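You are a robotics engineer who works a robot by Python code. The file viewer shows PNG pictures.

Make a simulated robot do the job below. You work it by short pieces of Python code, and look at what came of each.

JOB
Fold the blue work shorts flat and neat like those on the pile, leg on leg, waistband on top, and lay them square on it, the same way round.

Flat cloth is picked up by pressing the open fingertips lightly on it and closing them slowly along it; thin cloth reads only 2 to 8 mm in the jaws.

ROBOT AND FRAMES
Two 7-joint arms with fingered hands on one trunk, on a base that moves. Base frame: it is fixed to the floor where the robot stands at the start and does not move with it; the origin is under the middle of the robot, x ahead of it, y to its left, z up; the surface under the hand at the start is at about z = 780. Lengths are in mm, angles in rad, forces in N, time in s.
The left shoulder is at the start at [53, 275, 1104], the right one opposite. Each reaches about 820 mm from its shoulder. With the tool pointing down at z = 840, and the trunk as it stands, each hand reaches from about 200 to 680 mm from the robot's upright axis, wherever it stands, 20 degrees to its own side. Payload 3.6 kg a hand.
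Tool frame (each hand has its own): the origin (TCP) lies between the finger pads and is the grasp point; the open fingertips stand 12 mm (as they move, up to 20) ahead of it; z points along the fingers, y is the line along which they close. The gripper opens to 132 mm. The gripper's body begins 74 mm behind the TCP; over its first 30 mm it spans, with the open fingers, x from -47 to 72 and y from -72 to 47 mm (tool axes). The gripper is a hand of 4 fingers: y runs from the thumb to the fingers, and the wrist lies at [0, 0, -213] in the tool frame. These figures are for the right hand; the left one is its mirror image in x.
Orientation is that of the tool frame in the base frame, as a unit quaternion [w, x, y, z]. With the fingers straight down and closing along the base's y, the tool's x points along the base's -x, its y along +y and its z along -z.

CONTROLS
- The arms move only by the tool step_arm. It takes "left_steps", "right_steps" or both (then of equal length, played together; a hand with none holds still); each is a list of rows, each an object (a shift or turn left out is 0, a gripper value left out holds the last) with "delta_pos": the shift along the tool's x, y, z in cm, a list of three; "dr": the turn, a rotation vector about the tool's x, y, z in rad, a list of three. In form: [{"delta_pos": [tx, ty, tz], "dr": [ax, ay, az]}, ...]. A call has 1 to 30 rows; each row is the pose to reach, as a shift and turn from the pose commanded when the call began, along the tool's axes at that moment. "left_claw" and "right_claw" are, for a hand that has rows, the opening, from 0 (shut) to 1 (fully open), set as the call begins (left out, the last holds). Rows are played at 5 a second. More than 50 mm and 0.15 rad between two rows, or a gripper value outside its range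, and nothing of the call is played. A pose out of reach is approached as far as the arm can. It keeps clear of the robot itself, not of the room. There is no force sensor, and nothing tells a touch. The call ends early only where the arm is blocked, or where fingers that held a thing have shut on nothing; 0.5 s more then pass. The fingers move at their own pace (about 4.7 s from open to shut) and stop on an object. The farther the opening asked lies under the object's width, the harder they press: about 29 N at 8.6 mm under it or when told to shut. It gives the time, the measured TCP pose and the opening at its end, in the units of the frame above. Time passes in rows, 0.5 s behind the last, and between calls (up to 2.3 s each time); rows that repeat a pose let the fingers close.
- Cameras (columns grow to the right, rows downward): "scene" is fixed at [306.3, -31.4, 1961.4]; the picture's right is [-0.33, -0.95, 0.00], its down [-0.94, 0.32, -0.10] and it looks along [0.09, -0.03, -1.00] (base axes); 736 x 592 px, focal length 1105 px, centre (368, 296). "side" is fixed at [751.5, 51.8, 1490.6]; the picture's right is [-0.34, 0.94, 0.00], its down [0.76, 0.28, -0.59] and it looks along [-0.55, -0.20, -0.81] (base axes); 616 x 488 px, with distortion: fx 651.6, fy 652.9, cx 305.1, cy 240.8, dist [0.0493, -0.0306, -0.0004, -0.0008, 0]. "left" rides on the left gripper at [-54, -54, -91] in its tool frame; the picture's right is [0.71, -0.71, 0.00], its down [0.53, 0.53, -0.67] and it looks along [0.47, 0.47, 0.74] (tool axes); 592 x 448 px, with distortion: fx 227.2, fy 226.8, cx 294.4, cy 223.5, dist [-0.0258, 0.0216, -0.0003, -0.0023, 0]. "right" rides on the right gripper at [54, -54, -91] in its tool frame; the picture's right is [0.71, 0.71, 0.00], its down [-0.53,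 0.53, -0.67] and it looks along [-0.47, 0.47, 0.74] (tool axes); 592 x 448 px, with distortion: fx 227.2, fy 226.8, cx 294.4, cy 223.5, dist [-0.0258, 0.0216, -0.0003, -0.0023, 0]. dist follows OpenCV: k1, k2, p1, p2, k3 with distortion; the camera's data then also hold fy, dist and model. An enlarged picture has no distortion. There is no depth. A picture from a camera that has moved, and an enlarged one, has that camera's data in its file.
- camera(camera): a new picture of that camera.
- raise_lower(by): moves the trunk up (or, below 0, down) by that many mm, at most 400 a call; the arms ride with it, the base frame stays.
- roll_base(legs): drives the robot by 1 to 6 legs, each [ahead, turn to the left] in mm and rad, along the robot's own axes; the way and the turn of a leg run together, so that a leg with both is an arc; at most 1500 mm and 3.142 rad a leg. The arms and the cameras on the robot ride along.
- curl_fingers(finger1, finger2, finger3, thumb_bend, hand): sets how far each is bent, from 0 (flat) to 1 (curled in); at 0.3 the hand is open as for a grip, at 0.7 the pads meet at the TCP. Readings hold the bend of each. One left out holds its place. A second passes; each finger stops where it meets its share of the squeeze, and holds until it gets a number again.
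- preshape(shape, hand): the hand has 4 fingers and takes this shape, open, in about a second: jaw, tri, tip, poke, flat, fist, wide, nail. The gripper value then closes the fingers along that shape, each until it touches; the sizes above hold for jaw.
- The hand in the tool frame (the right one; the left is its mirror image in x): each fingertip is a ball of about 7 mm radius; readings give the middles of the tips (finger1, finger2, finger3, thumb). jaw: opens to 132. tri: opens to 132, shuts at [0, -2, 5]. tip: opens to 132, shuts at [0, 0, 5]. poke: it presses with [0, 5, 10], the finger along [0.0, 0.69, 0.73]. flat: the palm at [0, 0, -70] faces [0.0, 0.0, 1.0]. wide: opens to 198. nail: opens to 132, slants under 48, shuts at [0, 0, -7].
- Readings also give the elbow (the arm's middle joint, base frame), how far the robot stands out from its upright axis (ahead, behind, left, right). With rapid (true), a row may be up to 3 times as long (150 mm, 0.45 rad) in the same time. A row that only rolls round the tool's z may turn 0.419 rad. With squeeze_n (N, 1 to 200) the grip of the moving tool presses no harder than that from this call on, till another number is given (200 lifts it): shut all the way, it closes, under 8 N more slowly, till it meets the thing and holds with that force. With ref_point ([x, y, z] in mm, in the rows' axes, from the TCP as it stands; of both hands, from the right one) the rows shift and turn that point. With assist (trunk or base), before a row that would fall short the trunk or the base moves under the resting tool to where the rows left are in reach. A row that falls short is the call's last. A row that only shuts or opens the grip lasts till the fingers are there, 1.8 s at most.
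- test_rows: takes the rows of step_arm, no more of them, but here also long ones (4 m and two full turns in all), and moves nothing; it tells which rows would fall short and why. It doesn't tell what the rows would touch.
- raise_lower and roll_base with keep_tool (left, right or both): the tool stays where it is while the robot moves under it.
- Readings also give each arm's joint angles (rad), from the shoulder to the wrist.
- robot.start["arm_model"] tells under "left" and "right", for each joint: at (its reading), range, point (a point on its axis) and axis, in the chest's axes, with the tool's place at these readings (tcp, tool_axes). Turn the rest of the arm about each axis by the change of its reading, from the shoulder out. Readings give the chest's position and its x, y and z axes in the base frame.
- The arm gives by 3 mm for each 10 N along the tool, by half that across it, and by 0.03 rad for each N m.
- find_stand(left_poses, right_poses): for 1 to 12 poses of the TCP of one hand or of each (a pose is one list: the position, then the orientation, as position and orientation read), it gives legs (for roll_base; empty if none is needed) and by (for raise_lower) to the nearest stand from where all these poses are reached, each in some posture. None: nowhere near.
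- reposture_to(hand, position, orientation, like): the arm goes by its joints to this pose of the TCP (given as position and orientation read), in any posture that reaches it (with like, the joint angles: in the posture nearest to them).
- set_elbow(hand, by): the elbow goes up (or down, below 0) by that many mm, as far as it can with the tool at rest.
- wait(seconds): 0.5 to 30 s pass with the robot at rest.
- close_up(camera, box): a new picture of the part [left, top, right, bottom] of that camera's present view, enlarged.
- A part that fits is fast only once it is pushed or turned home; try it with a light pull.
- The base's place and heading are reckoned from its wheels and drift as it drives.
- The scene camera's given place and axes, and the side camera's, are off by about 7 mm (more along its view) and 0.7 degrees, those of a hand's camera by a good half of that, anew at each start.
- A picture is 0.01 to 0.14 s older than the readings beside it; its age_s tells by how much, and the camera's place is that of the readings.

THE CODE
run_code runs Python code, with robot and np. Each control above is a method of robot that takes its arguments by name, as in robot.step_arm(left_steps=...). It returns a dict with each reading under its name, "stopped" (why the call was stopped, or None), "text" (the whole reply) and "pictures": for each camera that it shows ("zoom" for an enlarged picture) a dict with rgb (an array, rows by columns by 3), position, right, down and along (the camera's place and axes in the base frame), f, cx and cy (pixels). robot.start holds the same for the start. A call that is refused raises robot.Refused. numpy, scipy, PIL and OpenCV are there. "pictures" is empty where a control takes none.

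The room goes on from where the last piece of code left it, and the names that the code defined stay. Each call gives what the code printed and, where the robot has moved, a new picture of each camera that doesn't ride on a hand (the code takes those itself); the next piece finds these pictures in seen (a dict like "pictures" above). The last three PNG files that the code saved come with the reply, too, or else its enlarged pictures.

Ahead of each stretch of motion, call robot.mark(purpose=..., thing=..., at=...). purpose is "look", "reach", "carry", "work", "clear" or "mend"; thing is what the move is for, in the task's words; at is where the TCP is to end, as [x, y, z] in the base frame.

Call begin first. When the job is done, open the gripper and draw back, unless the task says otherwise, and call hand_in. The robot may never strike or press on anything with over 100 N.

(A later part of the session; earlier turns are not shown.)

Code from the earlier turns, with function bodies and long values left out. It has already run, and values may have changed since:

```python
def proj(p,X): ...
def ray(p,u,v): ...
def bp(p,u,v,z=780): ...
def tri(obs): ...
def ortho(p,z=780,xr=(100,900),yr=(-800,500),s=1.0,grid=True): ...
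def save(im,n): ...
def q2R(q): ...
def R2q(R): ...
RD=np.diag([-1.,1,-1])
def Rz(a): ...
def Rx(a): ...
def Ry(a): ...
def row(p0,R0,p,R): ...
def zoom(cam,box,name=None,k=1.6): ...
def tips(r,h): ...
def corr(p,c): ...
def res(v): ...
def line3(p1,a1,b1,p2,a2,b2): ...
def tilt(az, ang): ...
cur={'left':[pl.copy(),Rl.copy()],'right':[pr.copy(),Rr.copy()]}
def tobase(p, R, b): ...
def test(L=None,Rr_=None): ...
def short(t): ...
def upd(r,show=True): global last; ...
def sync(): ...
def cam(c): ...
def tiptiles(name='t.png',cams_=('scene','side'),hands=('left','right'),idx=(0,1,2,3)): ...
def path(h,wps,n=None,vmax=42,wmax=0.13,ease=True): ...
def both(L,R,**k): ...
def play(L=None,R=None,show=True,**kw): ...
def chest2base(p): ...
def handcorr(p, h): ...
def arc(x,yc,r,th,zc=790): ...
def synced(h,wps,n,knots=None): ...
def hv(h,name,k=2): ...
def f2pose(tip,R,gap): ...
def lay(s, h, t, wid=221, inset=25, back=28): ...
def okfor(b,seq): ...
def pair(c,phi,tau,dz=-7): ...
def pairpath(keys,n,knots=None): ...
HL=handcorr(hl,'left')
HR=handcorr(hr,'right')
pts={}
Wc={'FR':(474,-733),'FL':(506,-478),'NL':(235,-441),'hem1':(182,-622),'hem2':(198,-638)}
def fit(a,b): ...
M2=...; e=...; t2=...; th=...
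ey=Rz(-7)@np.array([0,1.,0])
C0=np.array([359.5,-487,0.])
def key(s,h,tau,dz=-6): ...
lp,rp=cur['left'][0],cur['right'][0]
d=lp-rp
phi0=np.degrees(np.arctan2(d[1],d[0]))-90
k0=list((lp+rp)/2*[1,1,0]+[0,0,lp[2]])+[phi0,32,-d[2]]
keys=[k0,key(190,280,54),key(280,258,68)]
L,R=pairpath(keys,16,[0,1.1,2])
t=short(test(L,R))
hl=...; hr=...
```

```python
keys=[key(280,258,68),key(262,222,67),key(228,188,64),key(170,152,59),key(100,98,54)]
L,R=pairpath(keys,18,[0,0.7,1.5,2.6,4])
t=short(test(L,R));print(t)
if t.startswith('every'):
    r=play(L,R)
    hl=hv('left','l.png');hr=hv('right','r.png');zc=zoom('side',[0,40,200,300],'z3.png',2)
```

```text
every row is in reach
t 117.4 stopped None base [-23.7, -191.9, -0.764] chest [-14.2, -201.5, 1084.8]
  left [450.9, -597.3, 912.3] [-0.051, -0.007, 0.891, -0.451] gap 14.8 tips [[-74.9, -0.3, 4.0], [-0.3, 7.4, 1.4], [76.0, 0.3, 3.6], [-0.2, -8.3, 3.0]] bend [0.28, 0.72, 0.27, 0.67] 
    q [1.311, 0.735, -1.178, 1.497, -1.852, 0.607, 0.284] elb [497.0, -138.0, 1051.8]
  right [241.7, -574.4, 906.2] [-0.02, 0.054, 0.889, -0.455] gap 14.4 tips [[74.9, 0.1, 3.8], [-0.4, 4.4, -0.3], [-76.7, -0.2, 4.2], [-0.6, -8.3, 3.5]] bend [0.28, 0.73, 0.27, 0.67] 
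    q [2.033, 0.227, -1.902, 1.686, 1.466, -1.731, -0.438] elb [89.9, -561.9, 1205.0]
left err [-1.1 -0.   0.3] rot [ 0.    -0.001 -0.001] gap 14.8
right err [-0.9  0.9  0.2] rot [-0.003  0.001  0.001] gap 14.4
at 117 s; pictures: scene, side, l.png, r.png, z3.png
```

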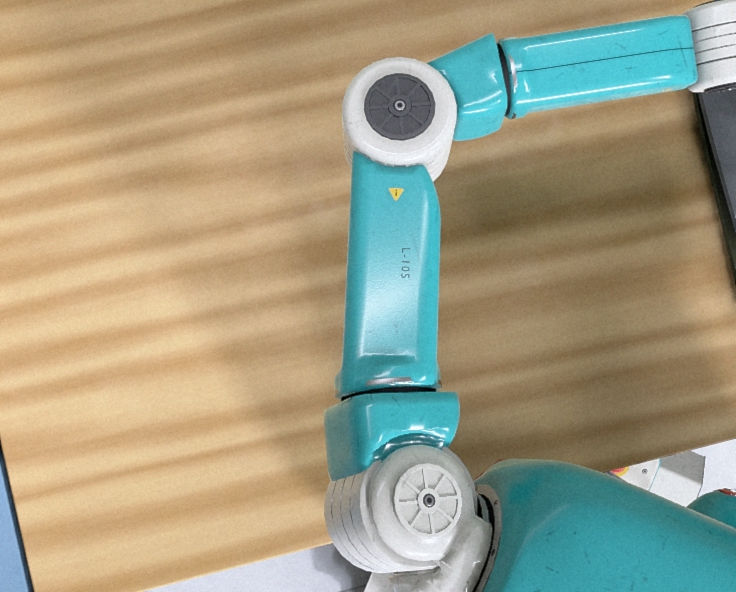

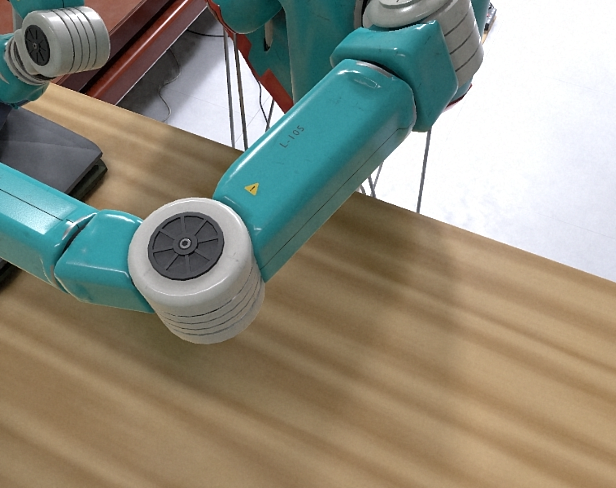

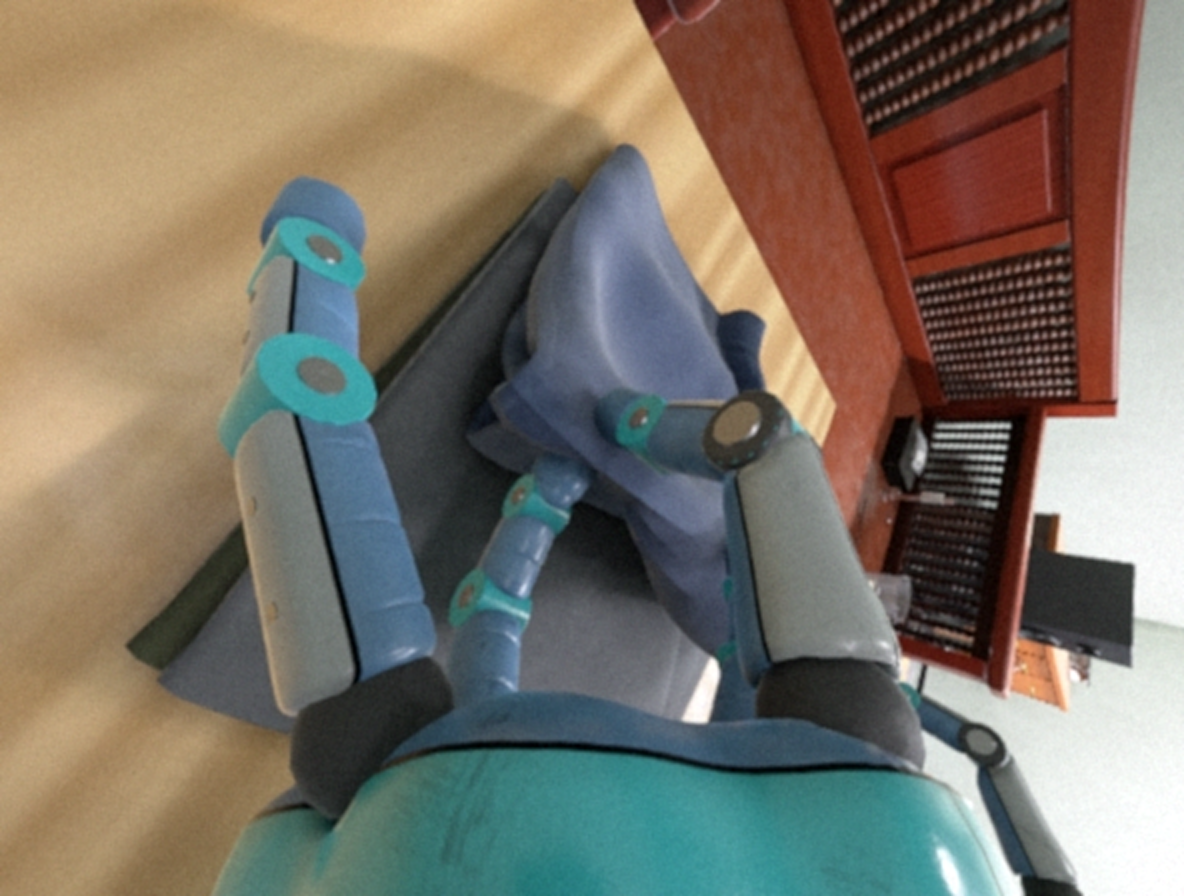

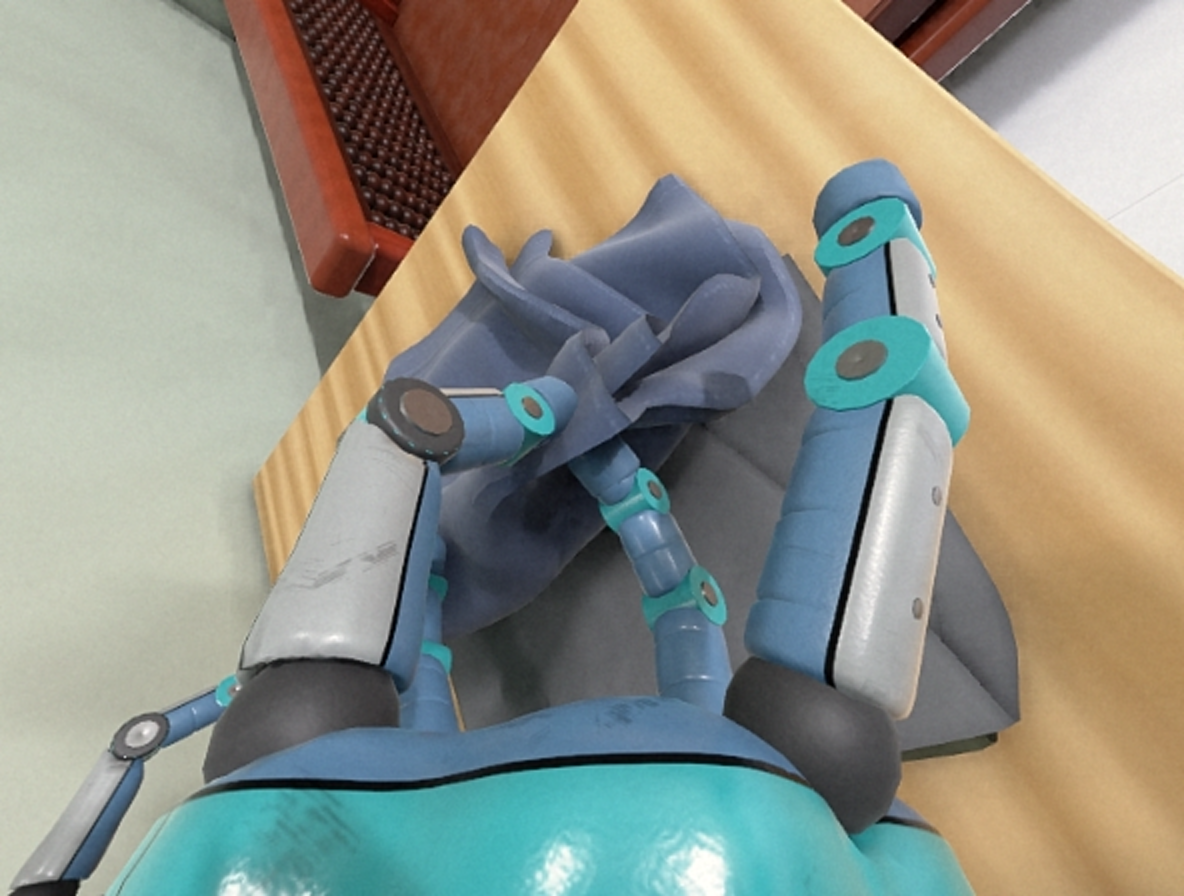

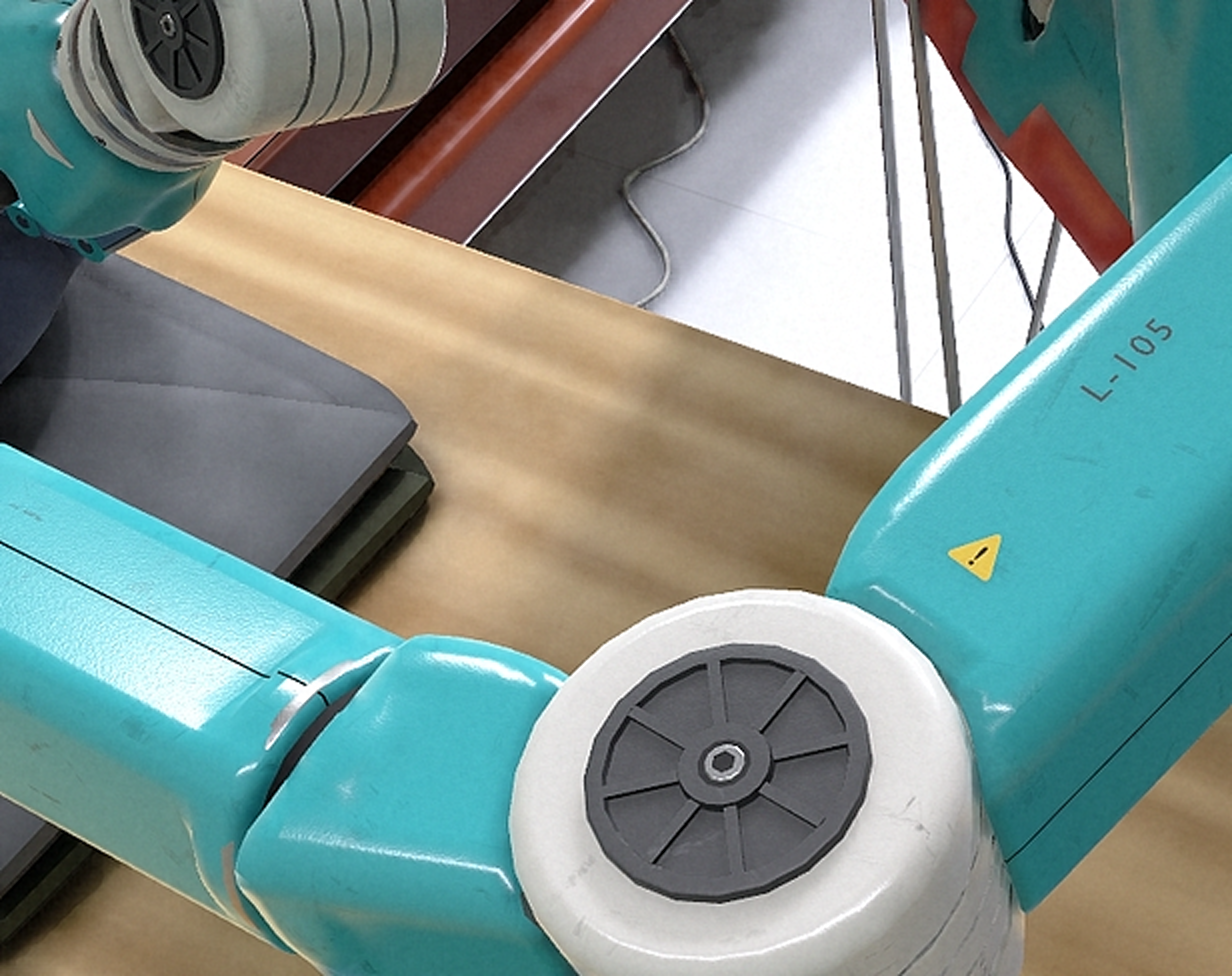

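```python
za=zoom('left',[200,50,400,270],'z1.png',2);zb=zoom('right',[190,70,430,290],'z2.png',2)
HL=handcorr(hl,'left');HR=handcorr(hr,'right')
save(np.hstack([ortho(HL,z=818,xr=(120,600),yr=(-860,-420),s=1.5),ortho(HR,z=812,xr=(120,600),yr=(-860,-420),s=1.5)]),'o1.png')
```

```text
at 117 s; pictures: z1.png, z2.png, o1.png
```

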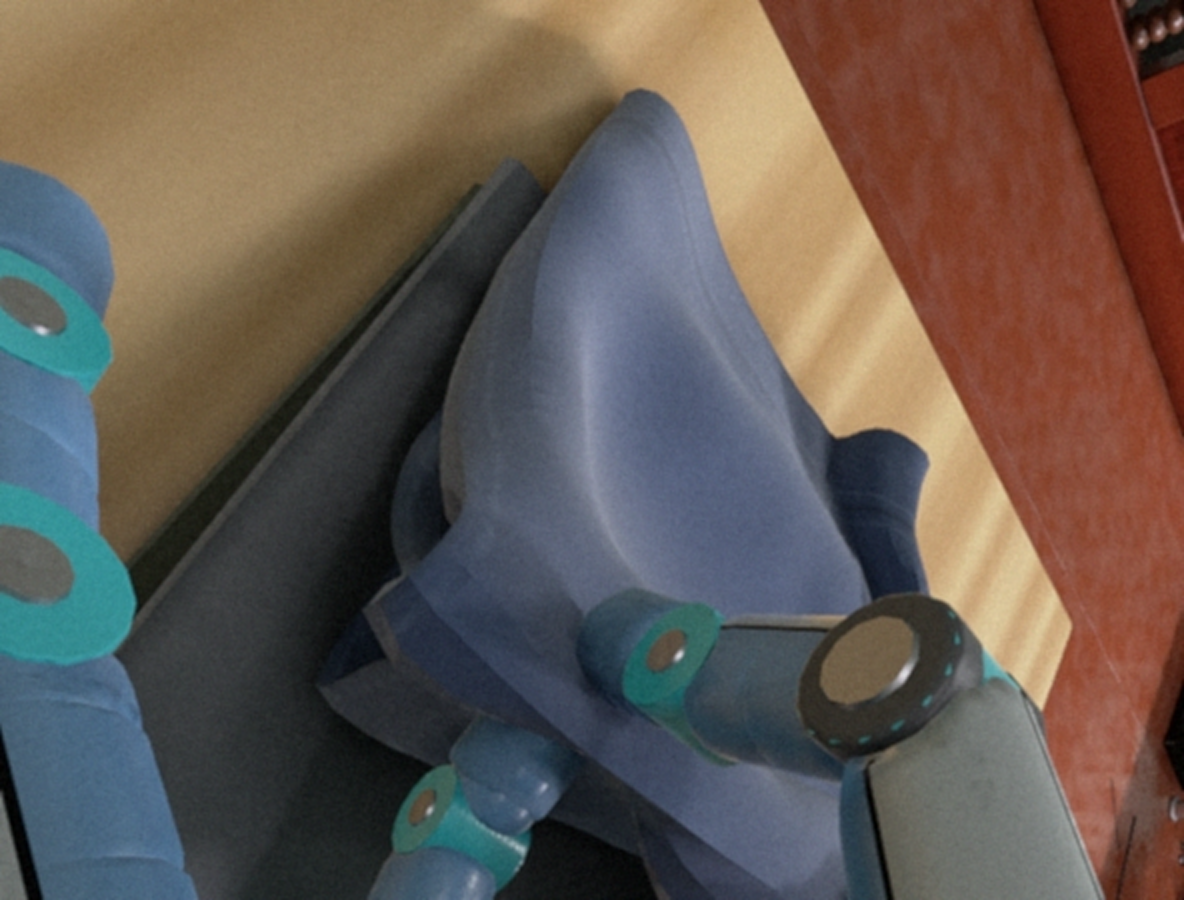

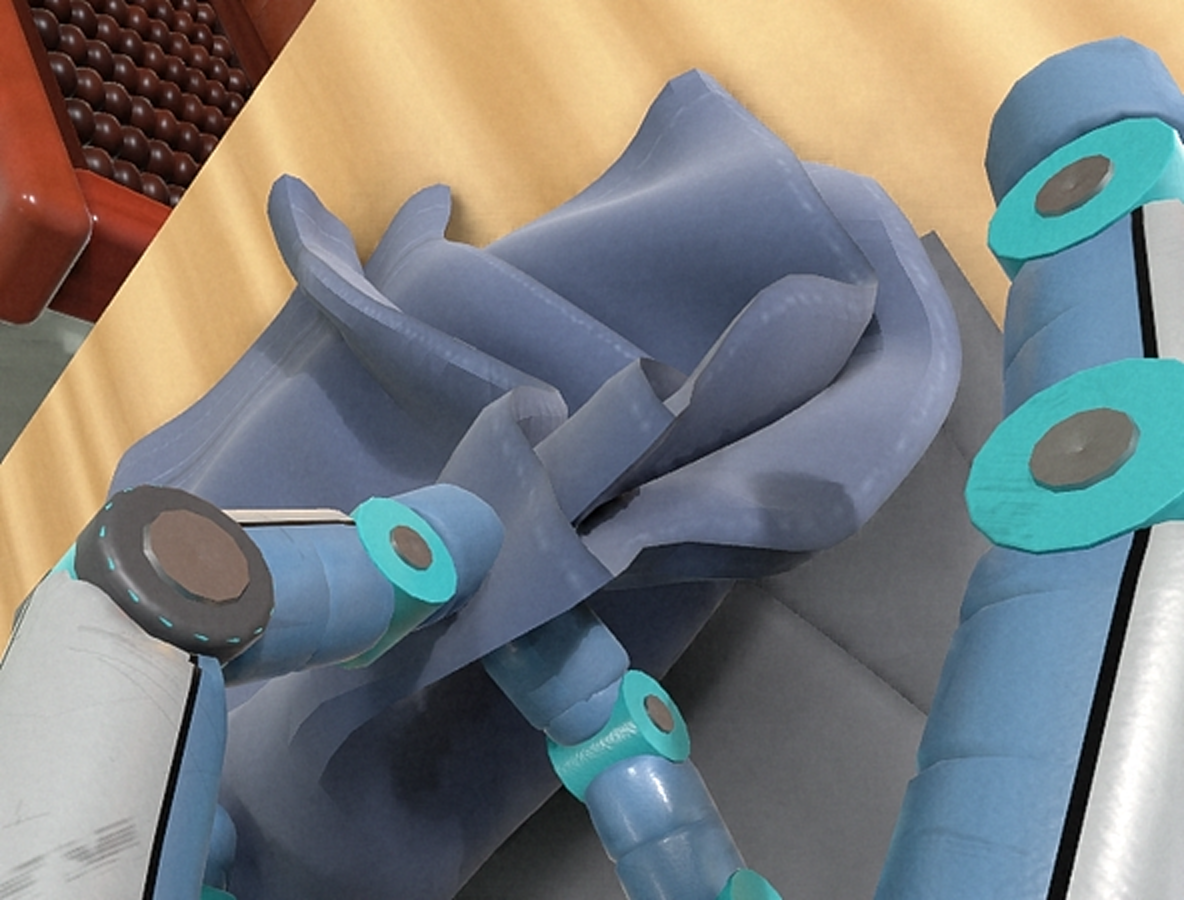

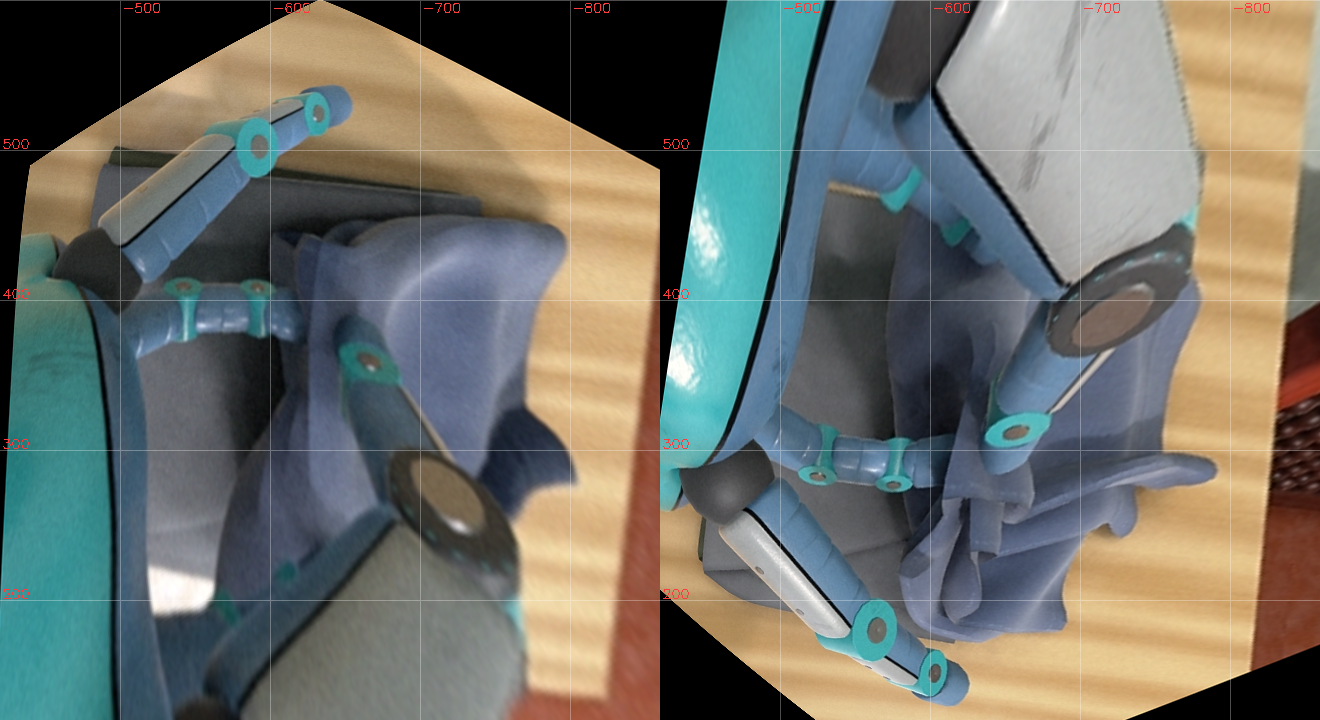

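```python
keys=[key(100,98,54),key(45,58,49),key(2,22,45)]
L,R=pairpath(keys,11)
t=short(test(L,R));print(t)
if t.startswith('every'):
    r=play(L,R)
    hl=hv('left','l.png');hr=hv('right','r.png')
    HL=handcorr(hl,'left');HR=handcorr(hr,'right')
    save(np.hstack([ortho(HL,z=818,xr=(120,600),yr=(-820,-380),s=1.5),ortho(HR,z=812,xr=(120,600),yr=(-820,-380),s=1.5)]),'o1.png')
```

```text
every row is in reach
t 120.7 stopped None base [-23.7, -191.9, -0.764] chest [-14.6, -201.1, 1087.3]
  left [463.0, -500.3, 837.1] [-0.043, -0.008, 0.923, -0.383] gap 14.4 tips [[-74.9, -0.3, 4.0], [-0.3, 7.4, 1.4], [76.0, 0.3, 3.6], [-0.2, -8.3, 3.0]] bend [0.28, 0.71, 0.27, 0.67] 
    q [1.164, 0.929, -1.236, 1.719, -1.909, 0.632, 0.309] elb [510.9, -66.1, 1038.9]
  right [254.5, -477.8, 830.5] [-0.014, 0.054, 0.922, -0.384] gap 14.4 tips [[74.9, 0.1, 3.8], [-0.4, 4.4, -0.3], [-76.7, -0.2, 4.2], [-0.6, -8.3, 3.5]] bend [0.28, 0.73, 0.27, 0.67] 
    q [1.763, 0.023, -1.712, 1.531, 1.335, -1.84, -0.361] elb [117.1, -538.0, 1110.1]
left err [-0.9 -0.3  1.1] rot [-0.006 -0.001  0.   ] gap 14.4
right err [-0.1  0.2  0.5] rot [-0.003 -0.003  0.007] gap 14.4
at 121 s; pictures: scene, side, l.png, r.png, o1.png
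```

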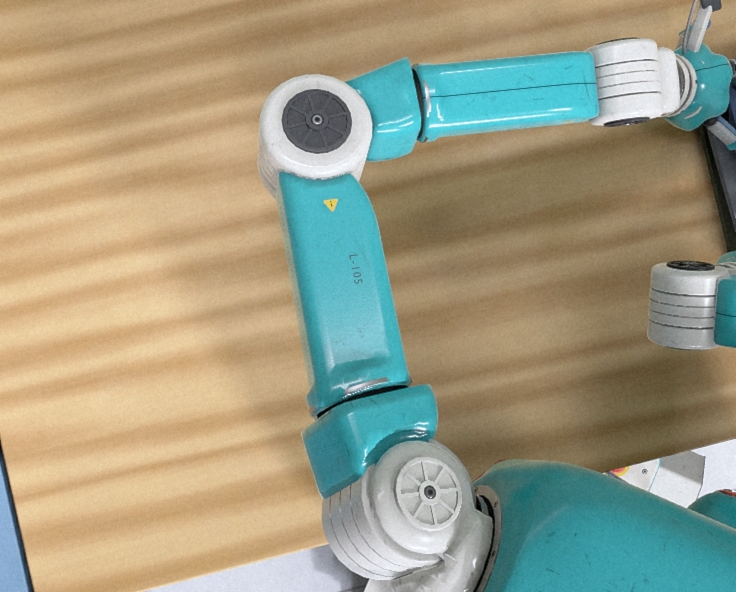

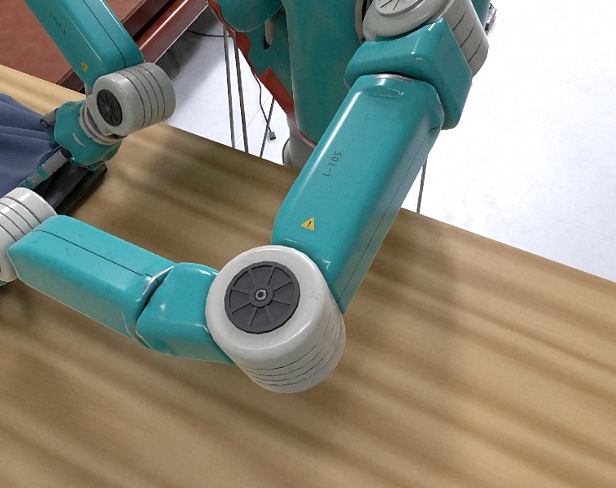

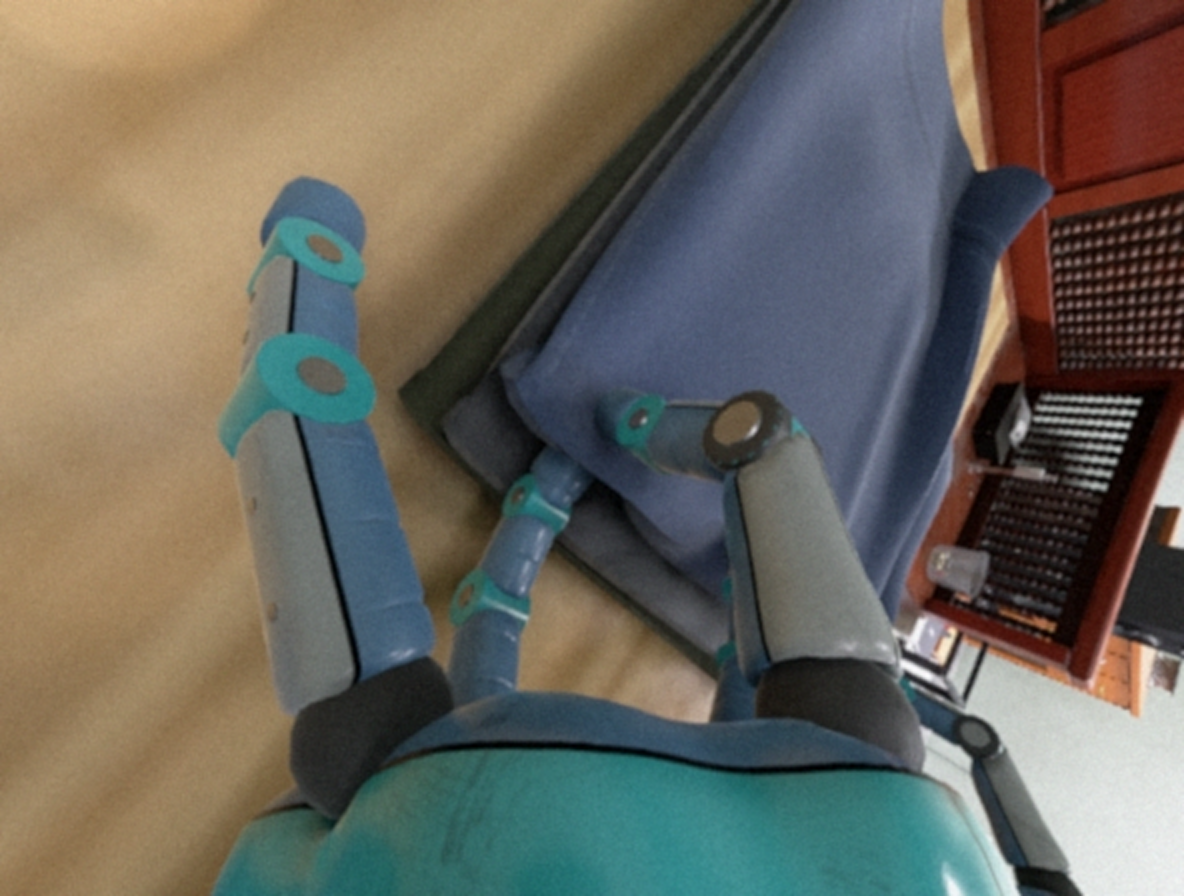

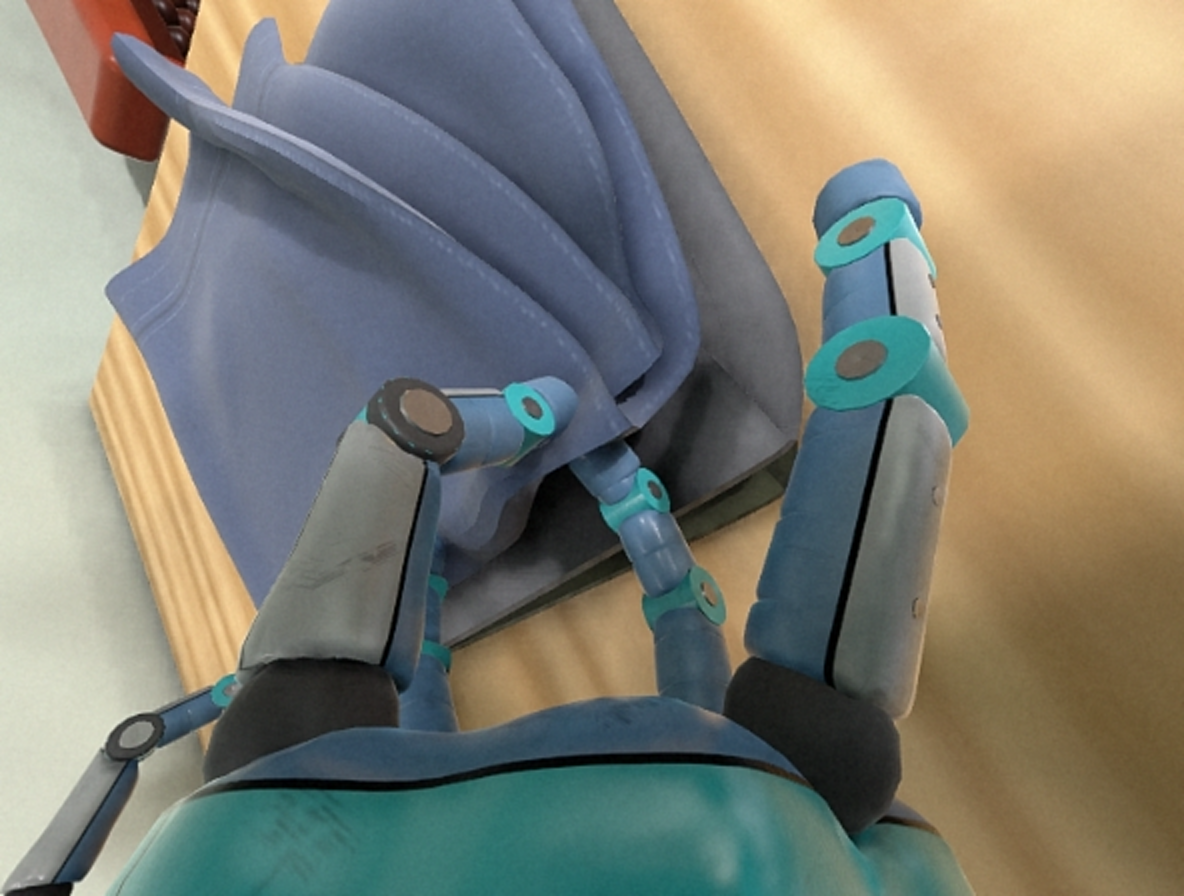

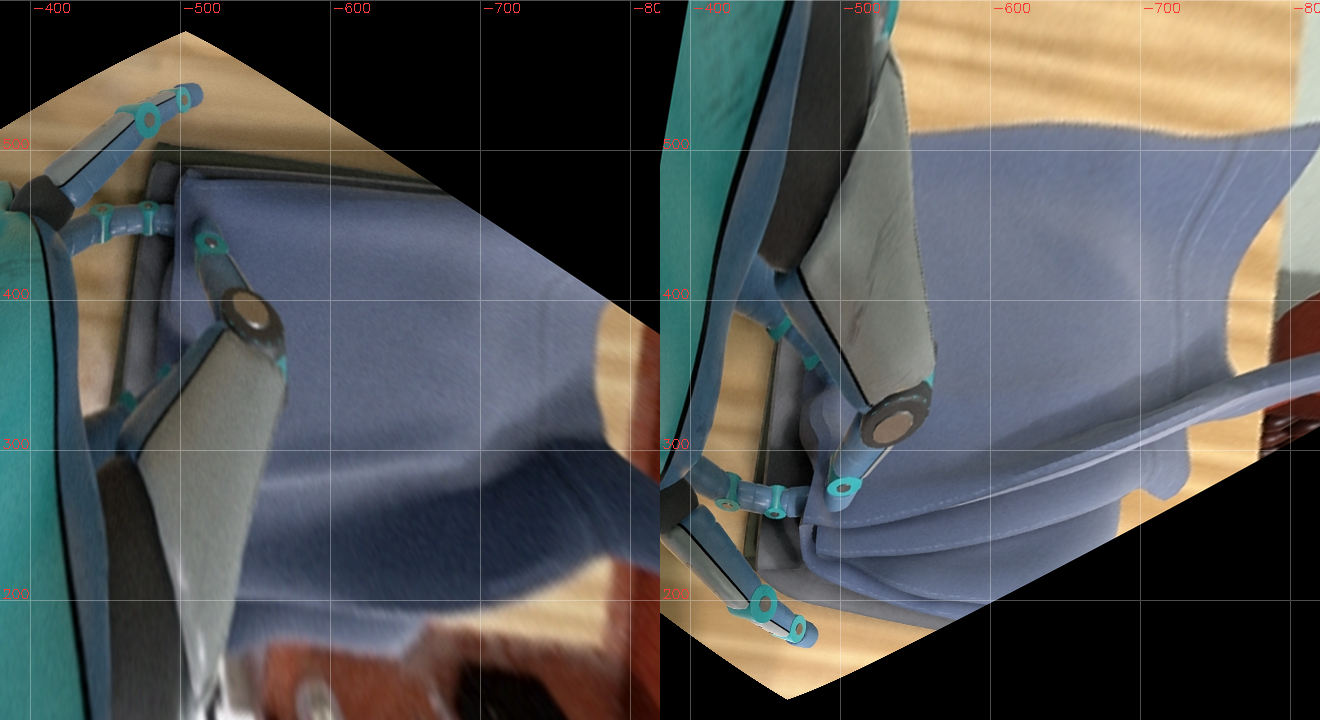

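```python
pL,RL_=cur['left'];pR,RR_=cur['right']
L=synced('left',[(pL+ey*7+[0,0,-6],RL_)],3);R=synced('right',[(pR+ey*11+[0,0,-6],RR_)],3)
pL2,pR2=L[-1][0],R[-1][0]
RL2=tilt(-96,38)@Rz(1)@RD;RR2=tilt(-96,36)@Rz(-7)@RD
cur_save={h:list(cur[h]) for h in cur}
t=short(test(L+[(pL2+ey*30+[0,0,3],RL2)],R+[(pR2+ey*30+[0,0,3],RR2)]));print(t)
t=short(test(L+[(pL2+ey*30+[0,0,3],RL_)],R+[(pR2+ey*30+[0,0,3],RR_)]));print(t)
t=short(test(L+[(pL2+ey*30+[0,0,3],RL2)],R+[(pR2+ey*28+[5,0,5],tilt(-96,30)@Rz(-7)@RD)]));print(t)
```

```text
every row is in reach
right hand would fall short: row 4 (row 4: the arm would meet the robot's body; short by 29.0 mm and 0.0 rad; the last pose is in reach with the trunk moved by -250.0 mm; with assist the robot looks for a place from which the rows
every row is in reach
at 121 s; pictures: scene, side
```

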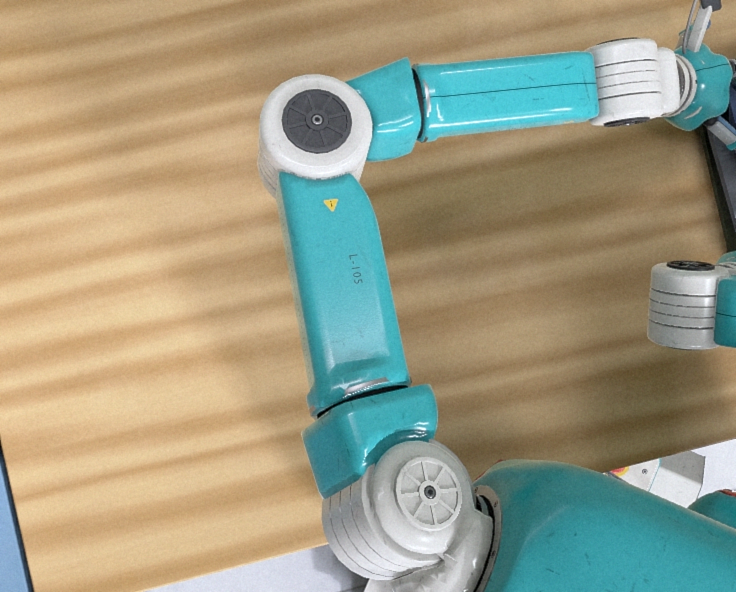

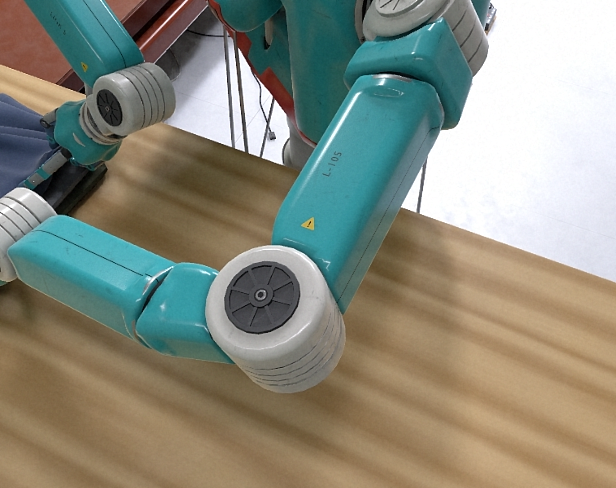

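```python
r=play(L,R,show=False)
robot.mark(purpose='clear',thing='let go of the blue work shorts on the pile',at=[270,-420,900])
L=synced('left',[(pL2+ey*5+[0,0,3],RL_)],5);R=synced('right',[(pR2+ey*5+[0,0,3],tilt(-96,42)@Rz(-7)@RD)],5)
r=play(L,R,left_claw=38/132,right_claw=38/132,show=False)
L=synced('left',[(pL2+ey*30+[0,0,9],RL2),(pL2+ey*45+[0,0,75],tilt(-96,32)@Rz(1)@RD)],9);R=synced('right',[(pR2+ey*28+[3,0,9],RR2),(pR2+ey*35+[8,0,75],tilt(-96,28)@Rz(-7)@RD)],9)
t=short(test(L,R));print(t)
if t.startswith('every'):
    r=play(L,R)
hl=hv('left','l.png');hr=hv('right','r.png')
HL=handcorr(hl,'left');HR=handcorr(hr,'right')
save(np.hstack([ortho(HL,z=822,xr=(120,600),yr=(-820,-380),s=1.5),ortho(HR,z=816,xr=(120,600),yr=(-820,-380),s=1.5)]),'o1.png')
```

```text
left err [-0.9  0.1  2.2] rot [-0.004 -0.003 -0.001] gap 14.4
right err [-0.4 -0.9  1.2] rot [-0.006 -0.005  0.005] gap 14.1
left err [-0.7  0.7  0.7] rot [ 0.002 -0.003 -0.001] gap 39.1
right err [-0.8  0.7  1.1] rot [0.    0.004 0.003] gap 38.4
every row is in reach
t 126.7 stopped None base [-23.7, -191.9, -0.762] chest [-13.8, -201.2, 1083.7]
  left [470.3, -449.0, 906.4] [-0.033, -0.015, 0.961, -0.274] gap 38.4 tips [[-95.5, 0.2, -8.8], [0.9, 25.4, 5.3], [94.5, -0.2, -6.8], [0.5, -26.0, 5.4]] bend [0.05, 0.59, 0.07, 0.58] 
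    q [1.347, 1.068, -1.203, 1.829, -1.651, 0.974, 0.291] elb [518.9, -50.1, 1101.1]
  right [267.8, -430.3, 899.1] [-0.009, 0.053, 0.969, -0.24] gap 36.9 tips [[96.3, -0.1, -9.2], [-0.7, 26.1, 5.6], [-93.8, 0.1, -7.9], [0.0, -26.3, 5.6]] bend [0.05, 0.58, 0.07, 0.59] 
    q [1.906, 0.141, -1.517, 1.588, 1.571, -1.719, -0.429] elb [104.9, -551.9, 1166.0]
left err [ 0.  -0.6  1.4] rot [0.    0.007 0.012] gap 38.4
right err [-0.4  2.   0.1] rot [ 0.003 -0.     0.013] gap 36.9
at 127 s; pictures: scene, side, l.png, r.png, o1.png
```

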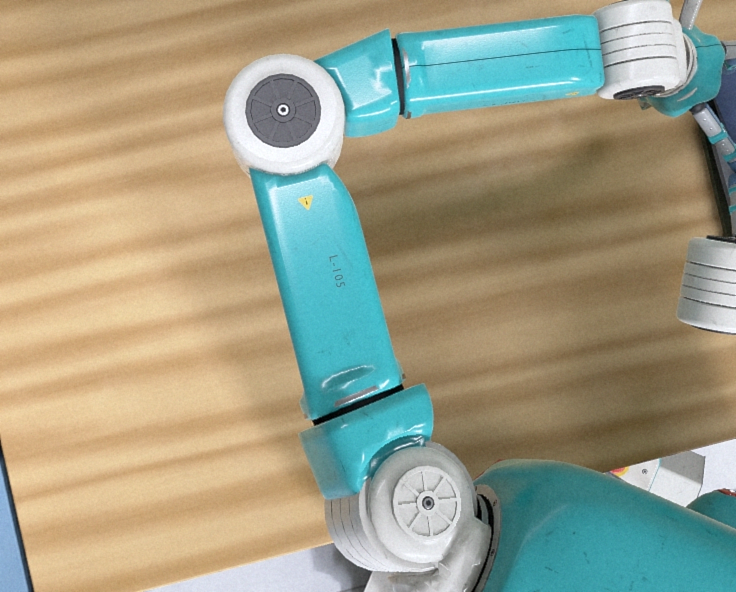

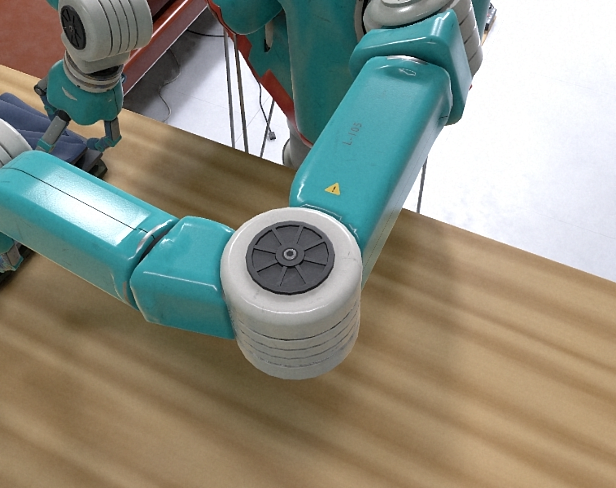

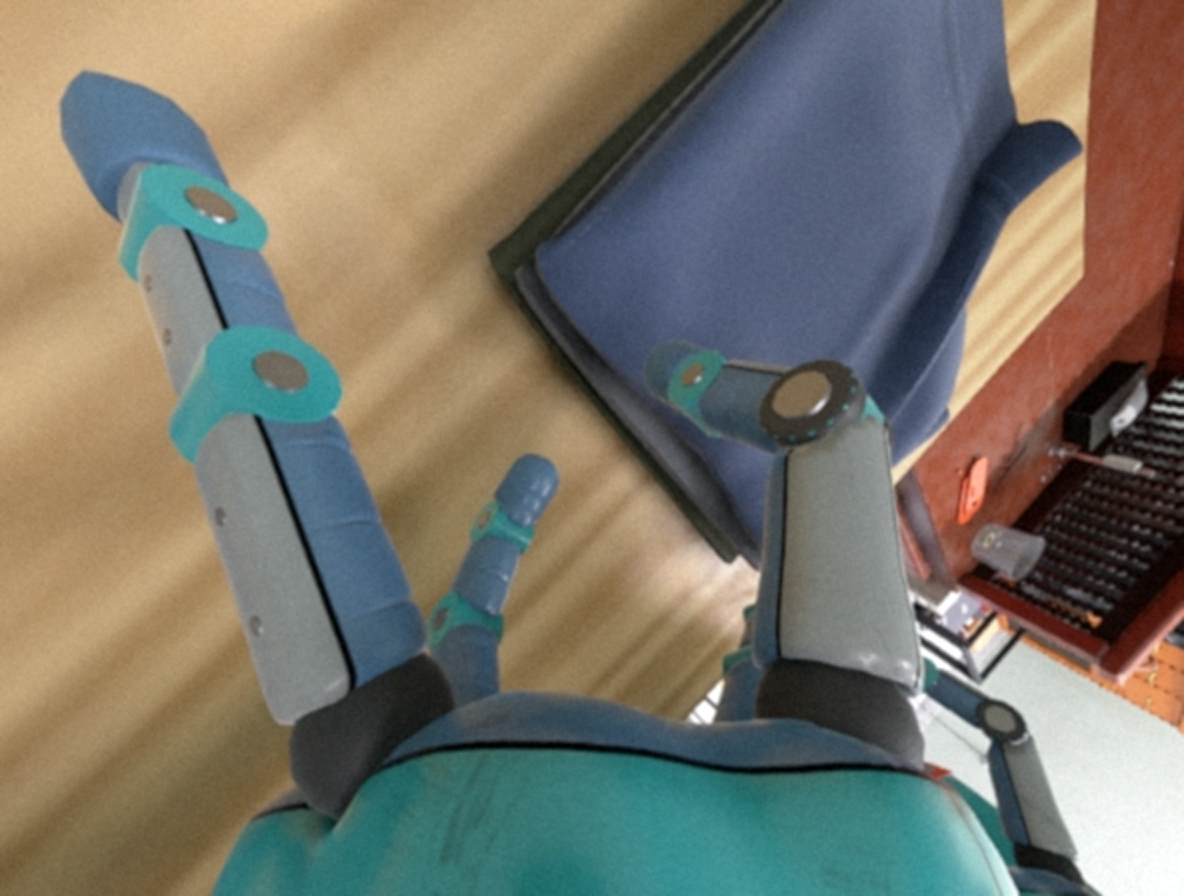

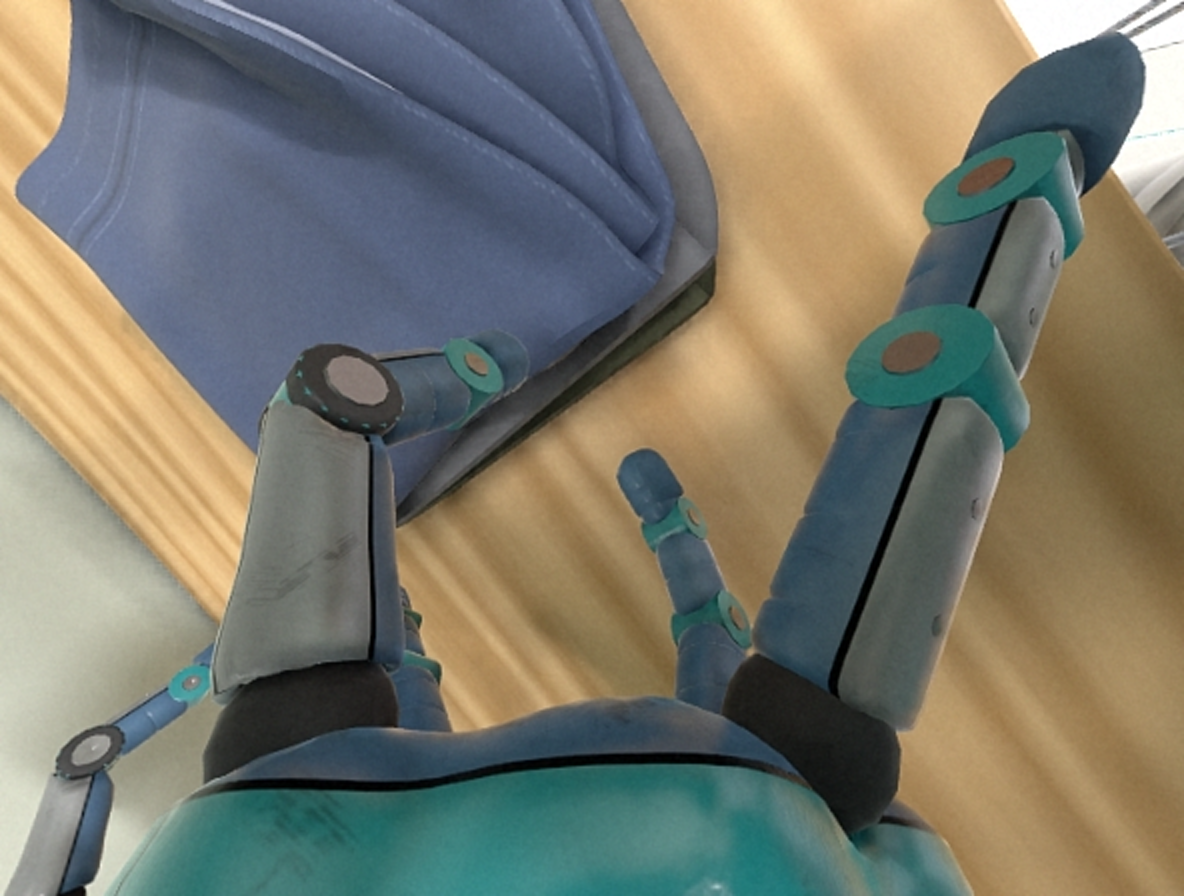

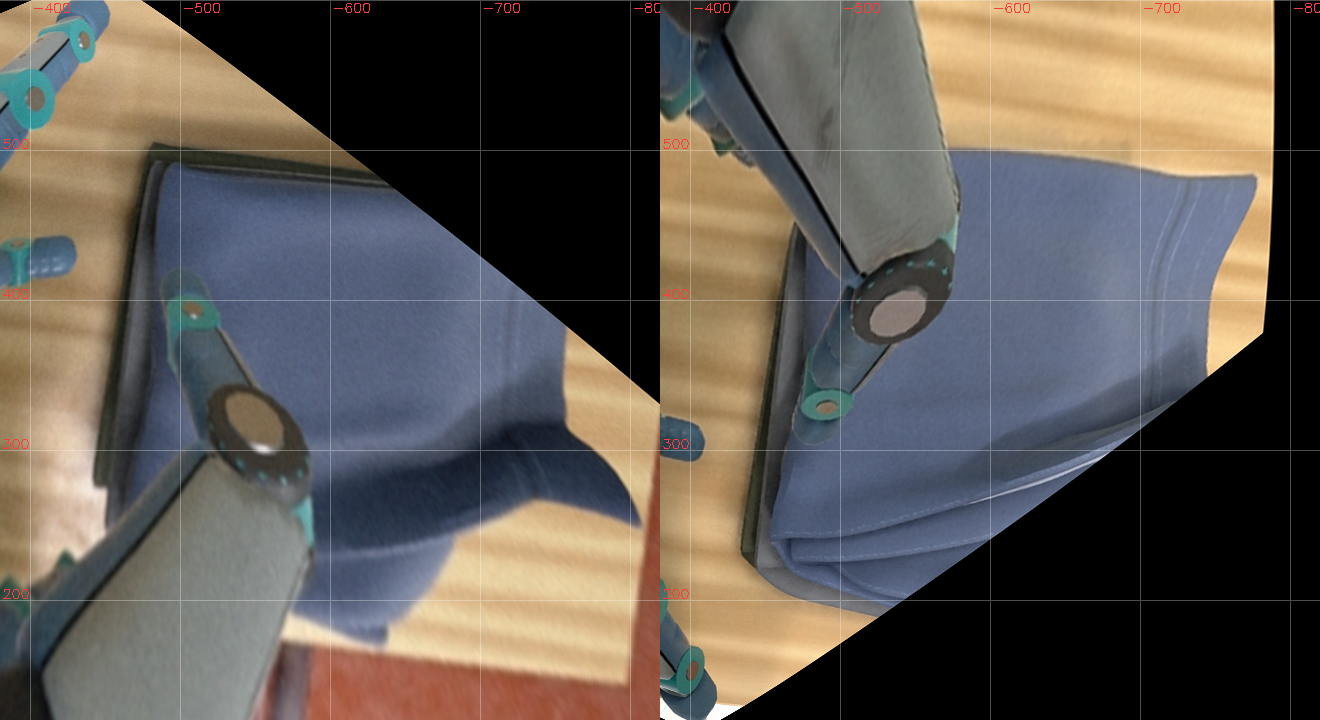

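```python
gs=26
RS=Rz(88)@RD
Lw=[((500,-445,925),tilt(-96,26)@Rz(5)@RD),((520,-400,1010),Rz(80)@RD)]
Rw=[((258,-455,915),tilt(-96,24)@Rz(-7)@RD),((300,-610,925),tilt(-96,10)@Rz(40)@RD),((352,-705,885),tilt(-20,5)@RS)]
L,R=synced('left',Lw,20,[0,1,4]),synced('right',Rw,20,[0,0.8,2.5,4])
t=short(test(L+[L[-1]]*2,R+[((362,-712,836),tilt(-20,3)@RS),((296,-708,822),RS)]));print(t)
if t.startswith('every'):
    robot.mark(purpose='mend',thing='raised waistband corner of the blue work shorts',at=[352,-705,885])
    r=play(L,R,right_claw=gs/132,left_claw=1.0)
    hl=hv('left','l.png');hr=hv('right','r.png')
    HL=handcorr(hl,'left');HR=handcorr(hr,'right')
    save(np.hstack([ortho(HL,z=822,xr=(120,600),yr=(-820,-380),s=1.5),ortho(HR,z=816,xr=(120,600),yr=(-820,-380),s=1.5)]),'o1.png')
```

```text
right hand would fall short: row 19, 20, 21, 22 (row 19: joint 7 at its end (1 is at the shoulder); short by 4.0 mm and 0.035 rad; another posture of the arm reaches the last pose; with assist the robot looks for a place from whic
at 127 s; pictures: scene, side
```

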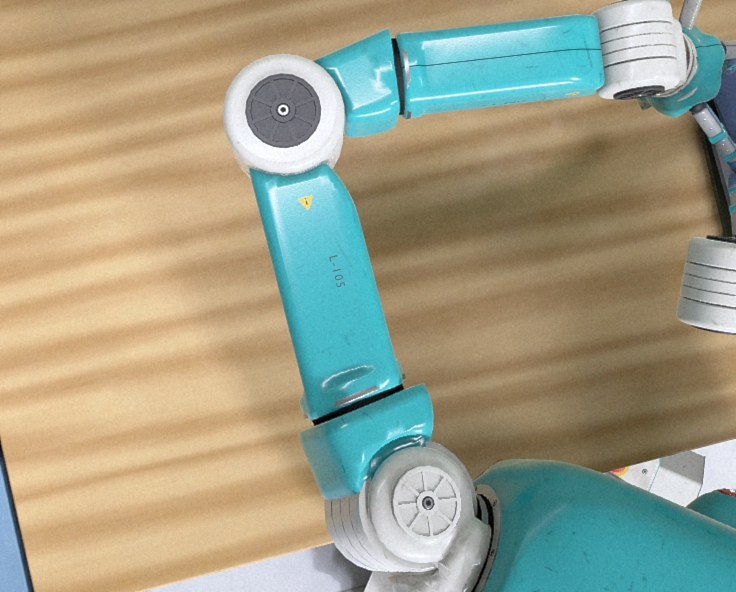

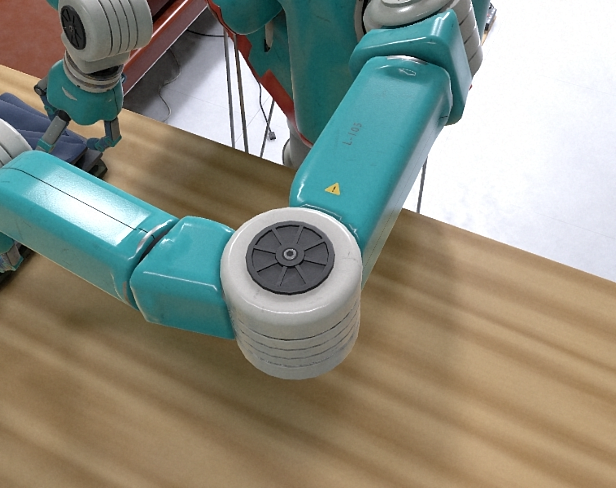

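```python
RS=Rz(-88)@RD
Rw=[((258,-455,915),tilt(-96,24)@Rz(-9)@RD),((300,-610,925),tilt(-96,10)@Rz(-48)@RD),((352,-705,885),tilt(-20,5)@RS)]
L,R=synced('left',Lw,20,[0,1,4]),synced('right',Rw,20,[0,0.8,2.5,4])
t=short(test(L+[L[-1]]*2,R+[((362,-712,836),tilt(-20,4)@RS),((296,-708,822),RS)]));print(t)
if t.startswith('every'):
    robot.mark(purpose='mend',thing='raised waistband corner of the blue work shorts',at=[352,-705,885])
    r=play(L,R,right_claw=gs/132,left_claw=1.0)
    hl=hv('left','l.png');hr=hv('right','r.png')
    HL=handcorr(hl,'left');HR=handcorr(hr,'right')
    save(np.hstack([ortho(HL,z=822,xr=(120,600),yr=(-820,-380),s=1.5),ortho(HR,z=816,xr=(120,600),yr=(-820,-380),s=1.5)]),'o1.png')
```

```text
every row is in reach
t 131.2 stopped None base [-23.7, -191.9, -0.762] chest [-13.9, -201.3, 1084.2]
  left [519.3, -399.8, 1010.4] [0.0, -0.642, 0.767, 0.003] gap 131.5 tips [[-95.5, 0.2, -8.8], [0.1, 73.3, 5.4], [94.5, -0.2, -6.8], [0.3, -73.0, 5.5]] bend [0.05, 0.3, 0.07, 0.3] 
    q [1.726, 0.937, -1.309, 1.386, -1.333, 1.689, 1.417] elb [496.9, -113.8, 1186.1]
  right [351.9, -704.3, 884.6] [0.038, 0.694, 0.719, 0.018] gap 25.5 tips [[96.8, 0.0, -10.0], [0.0, 19.9, 4.8], [-93.8, 0.1, -7.9], [0.2, -18.7, 5.5]] bend [0.05, 0.62, 0.07, 0.62] 
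    q [1.627, 0.414, -1.374, 0.778, 1.644, -1.44, -0.117] elb [50.0, -644.9, 1110.8]
left err [-0.7  0.2  0.4] rot [ 0.005  0.004 -0.002] gap 131.5
right err [-0.1  0.7 -0.4] rot [0.003 0.002 0.001] gap 25.5
at 131 s; pictures: scene, side, l.png, r.png, o1.png
```

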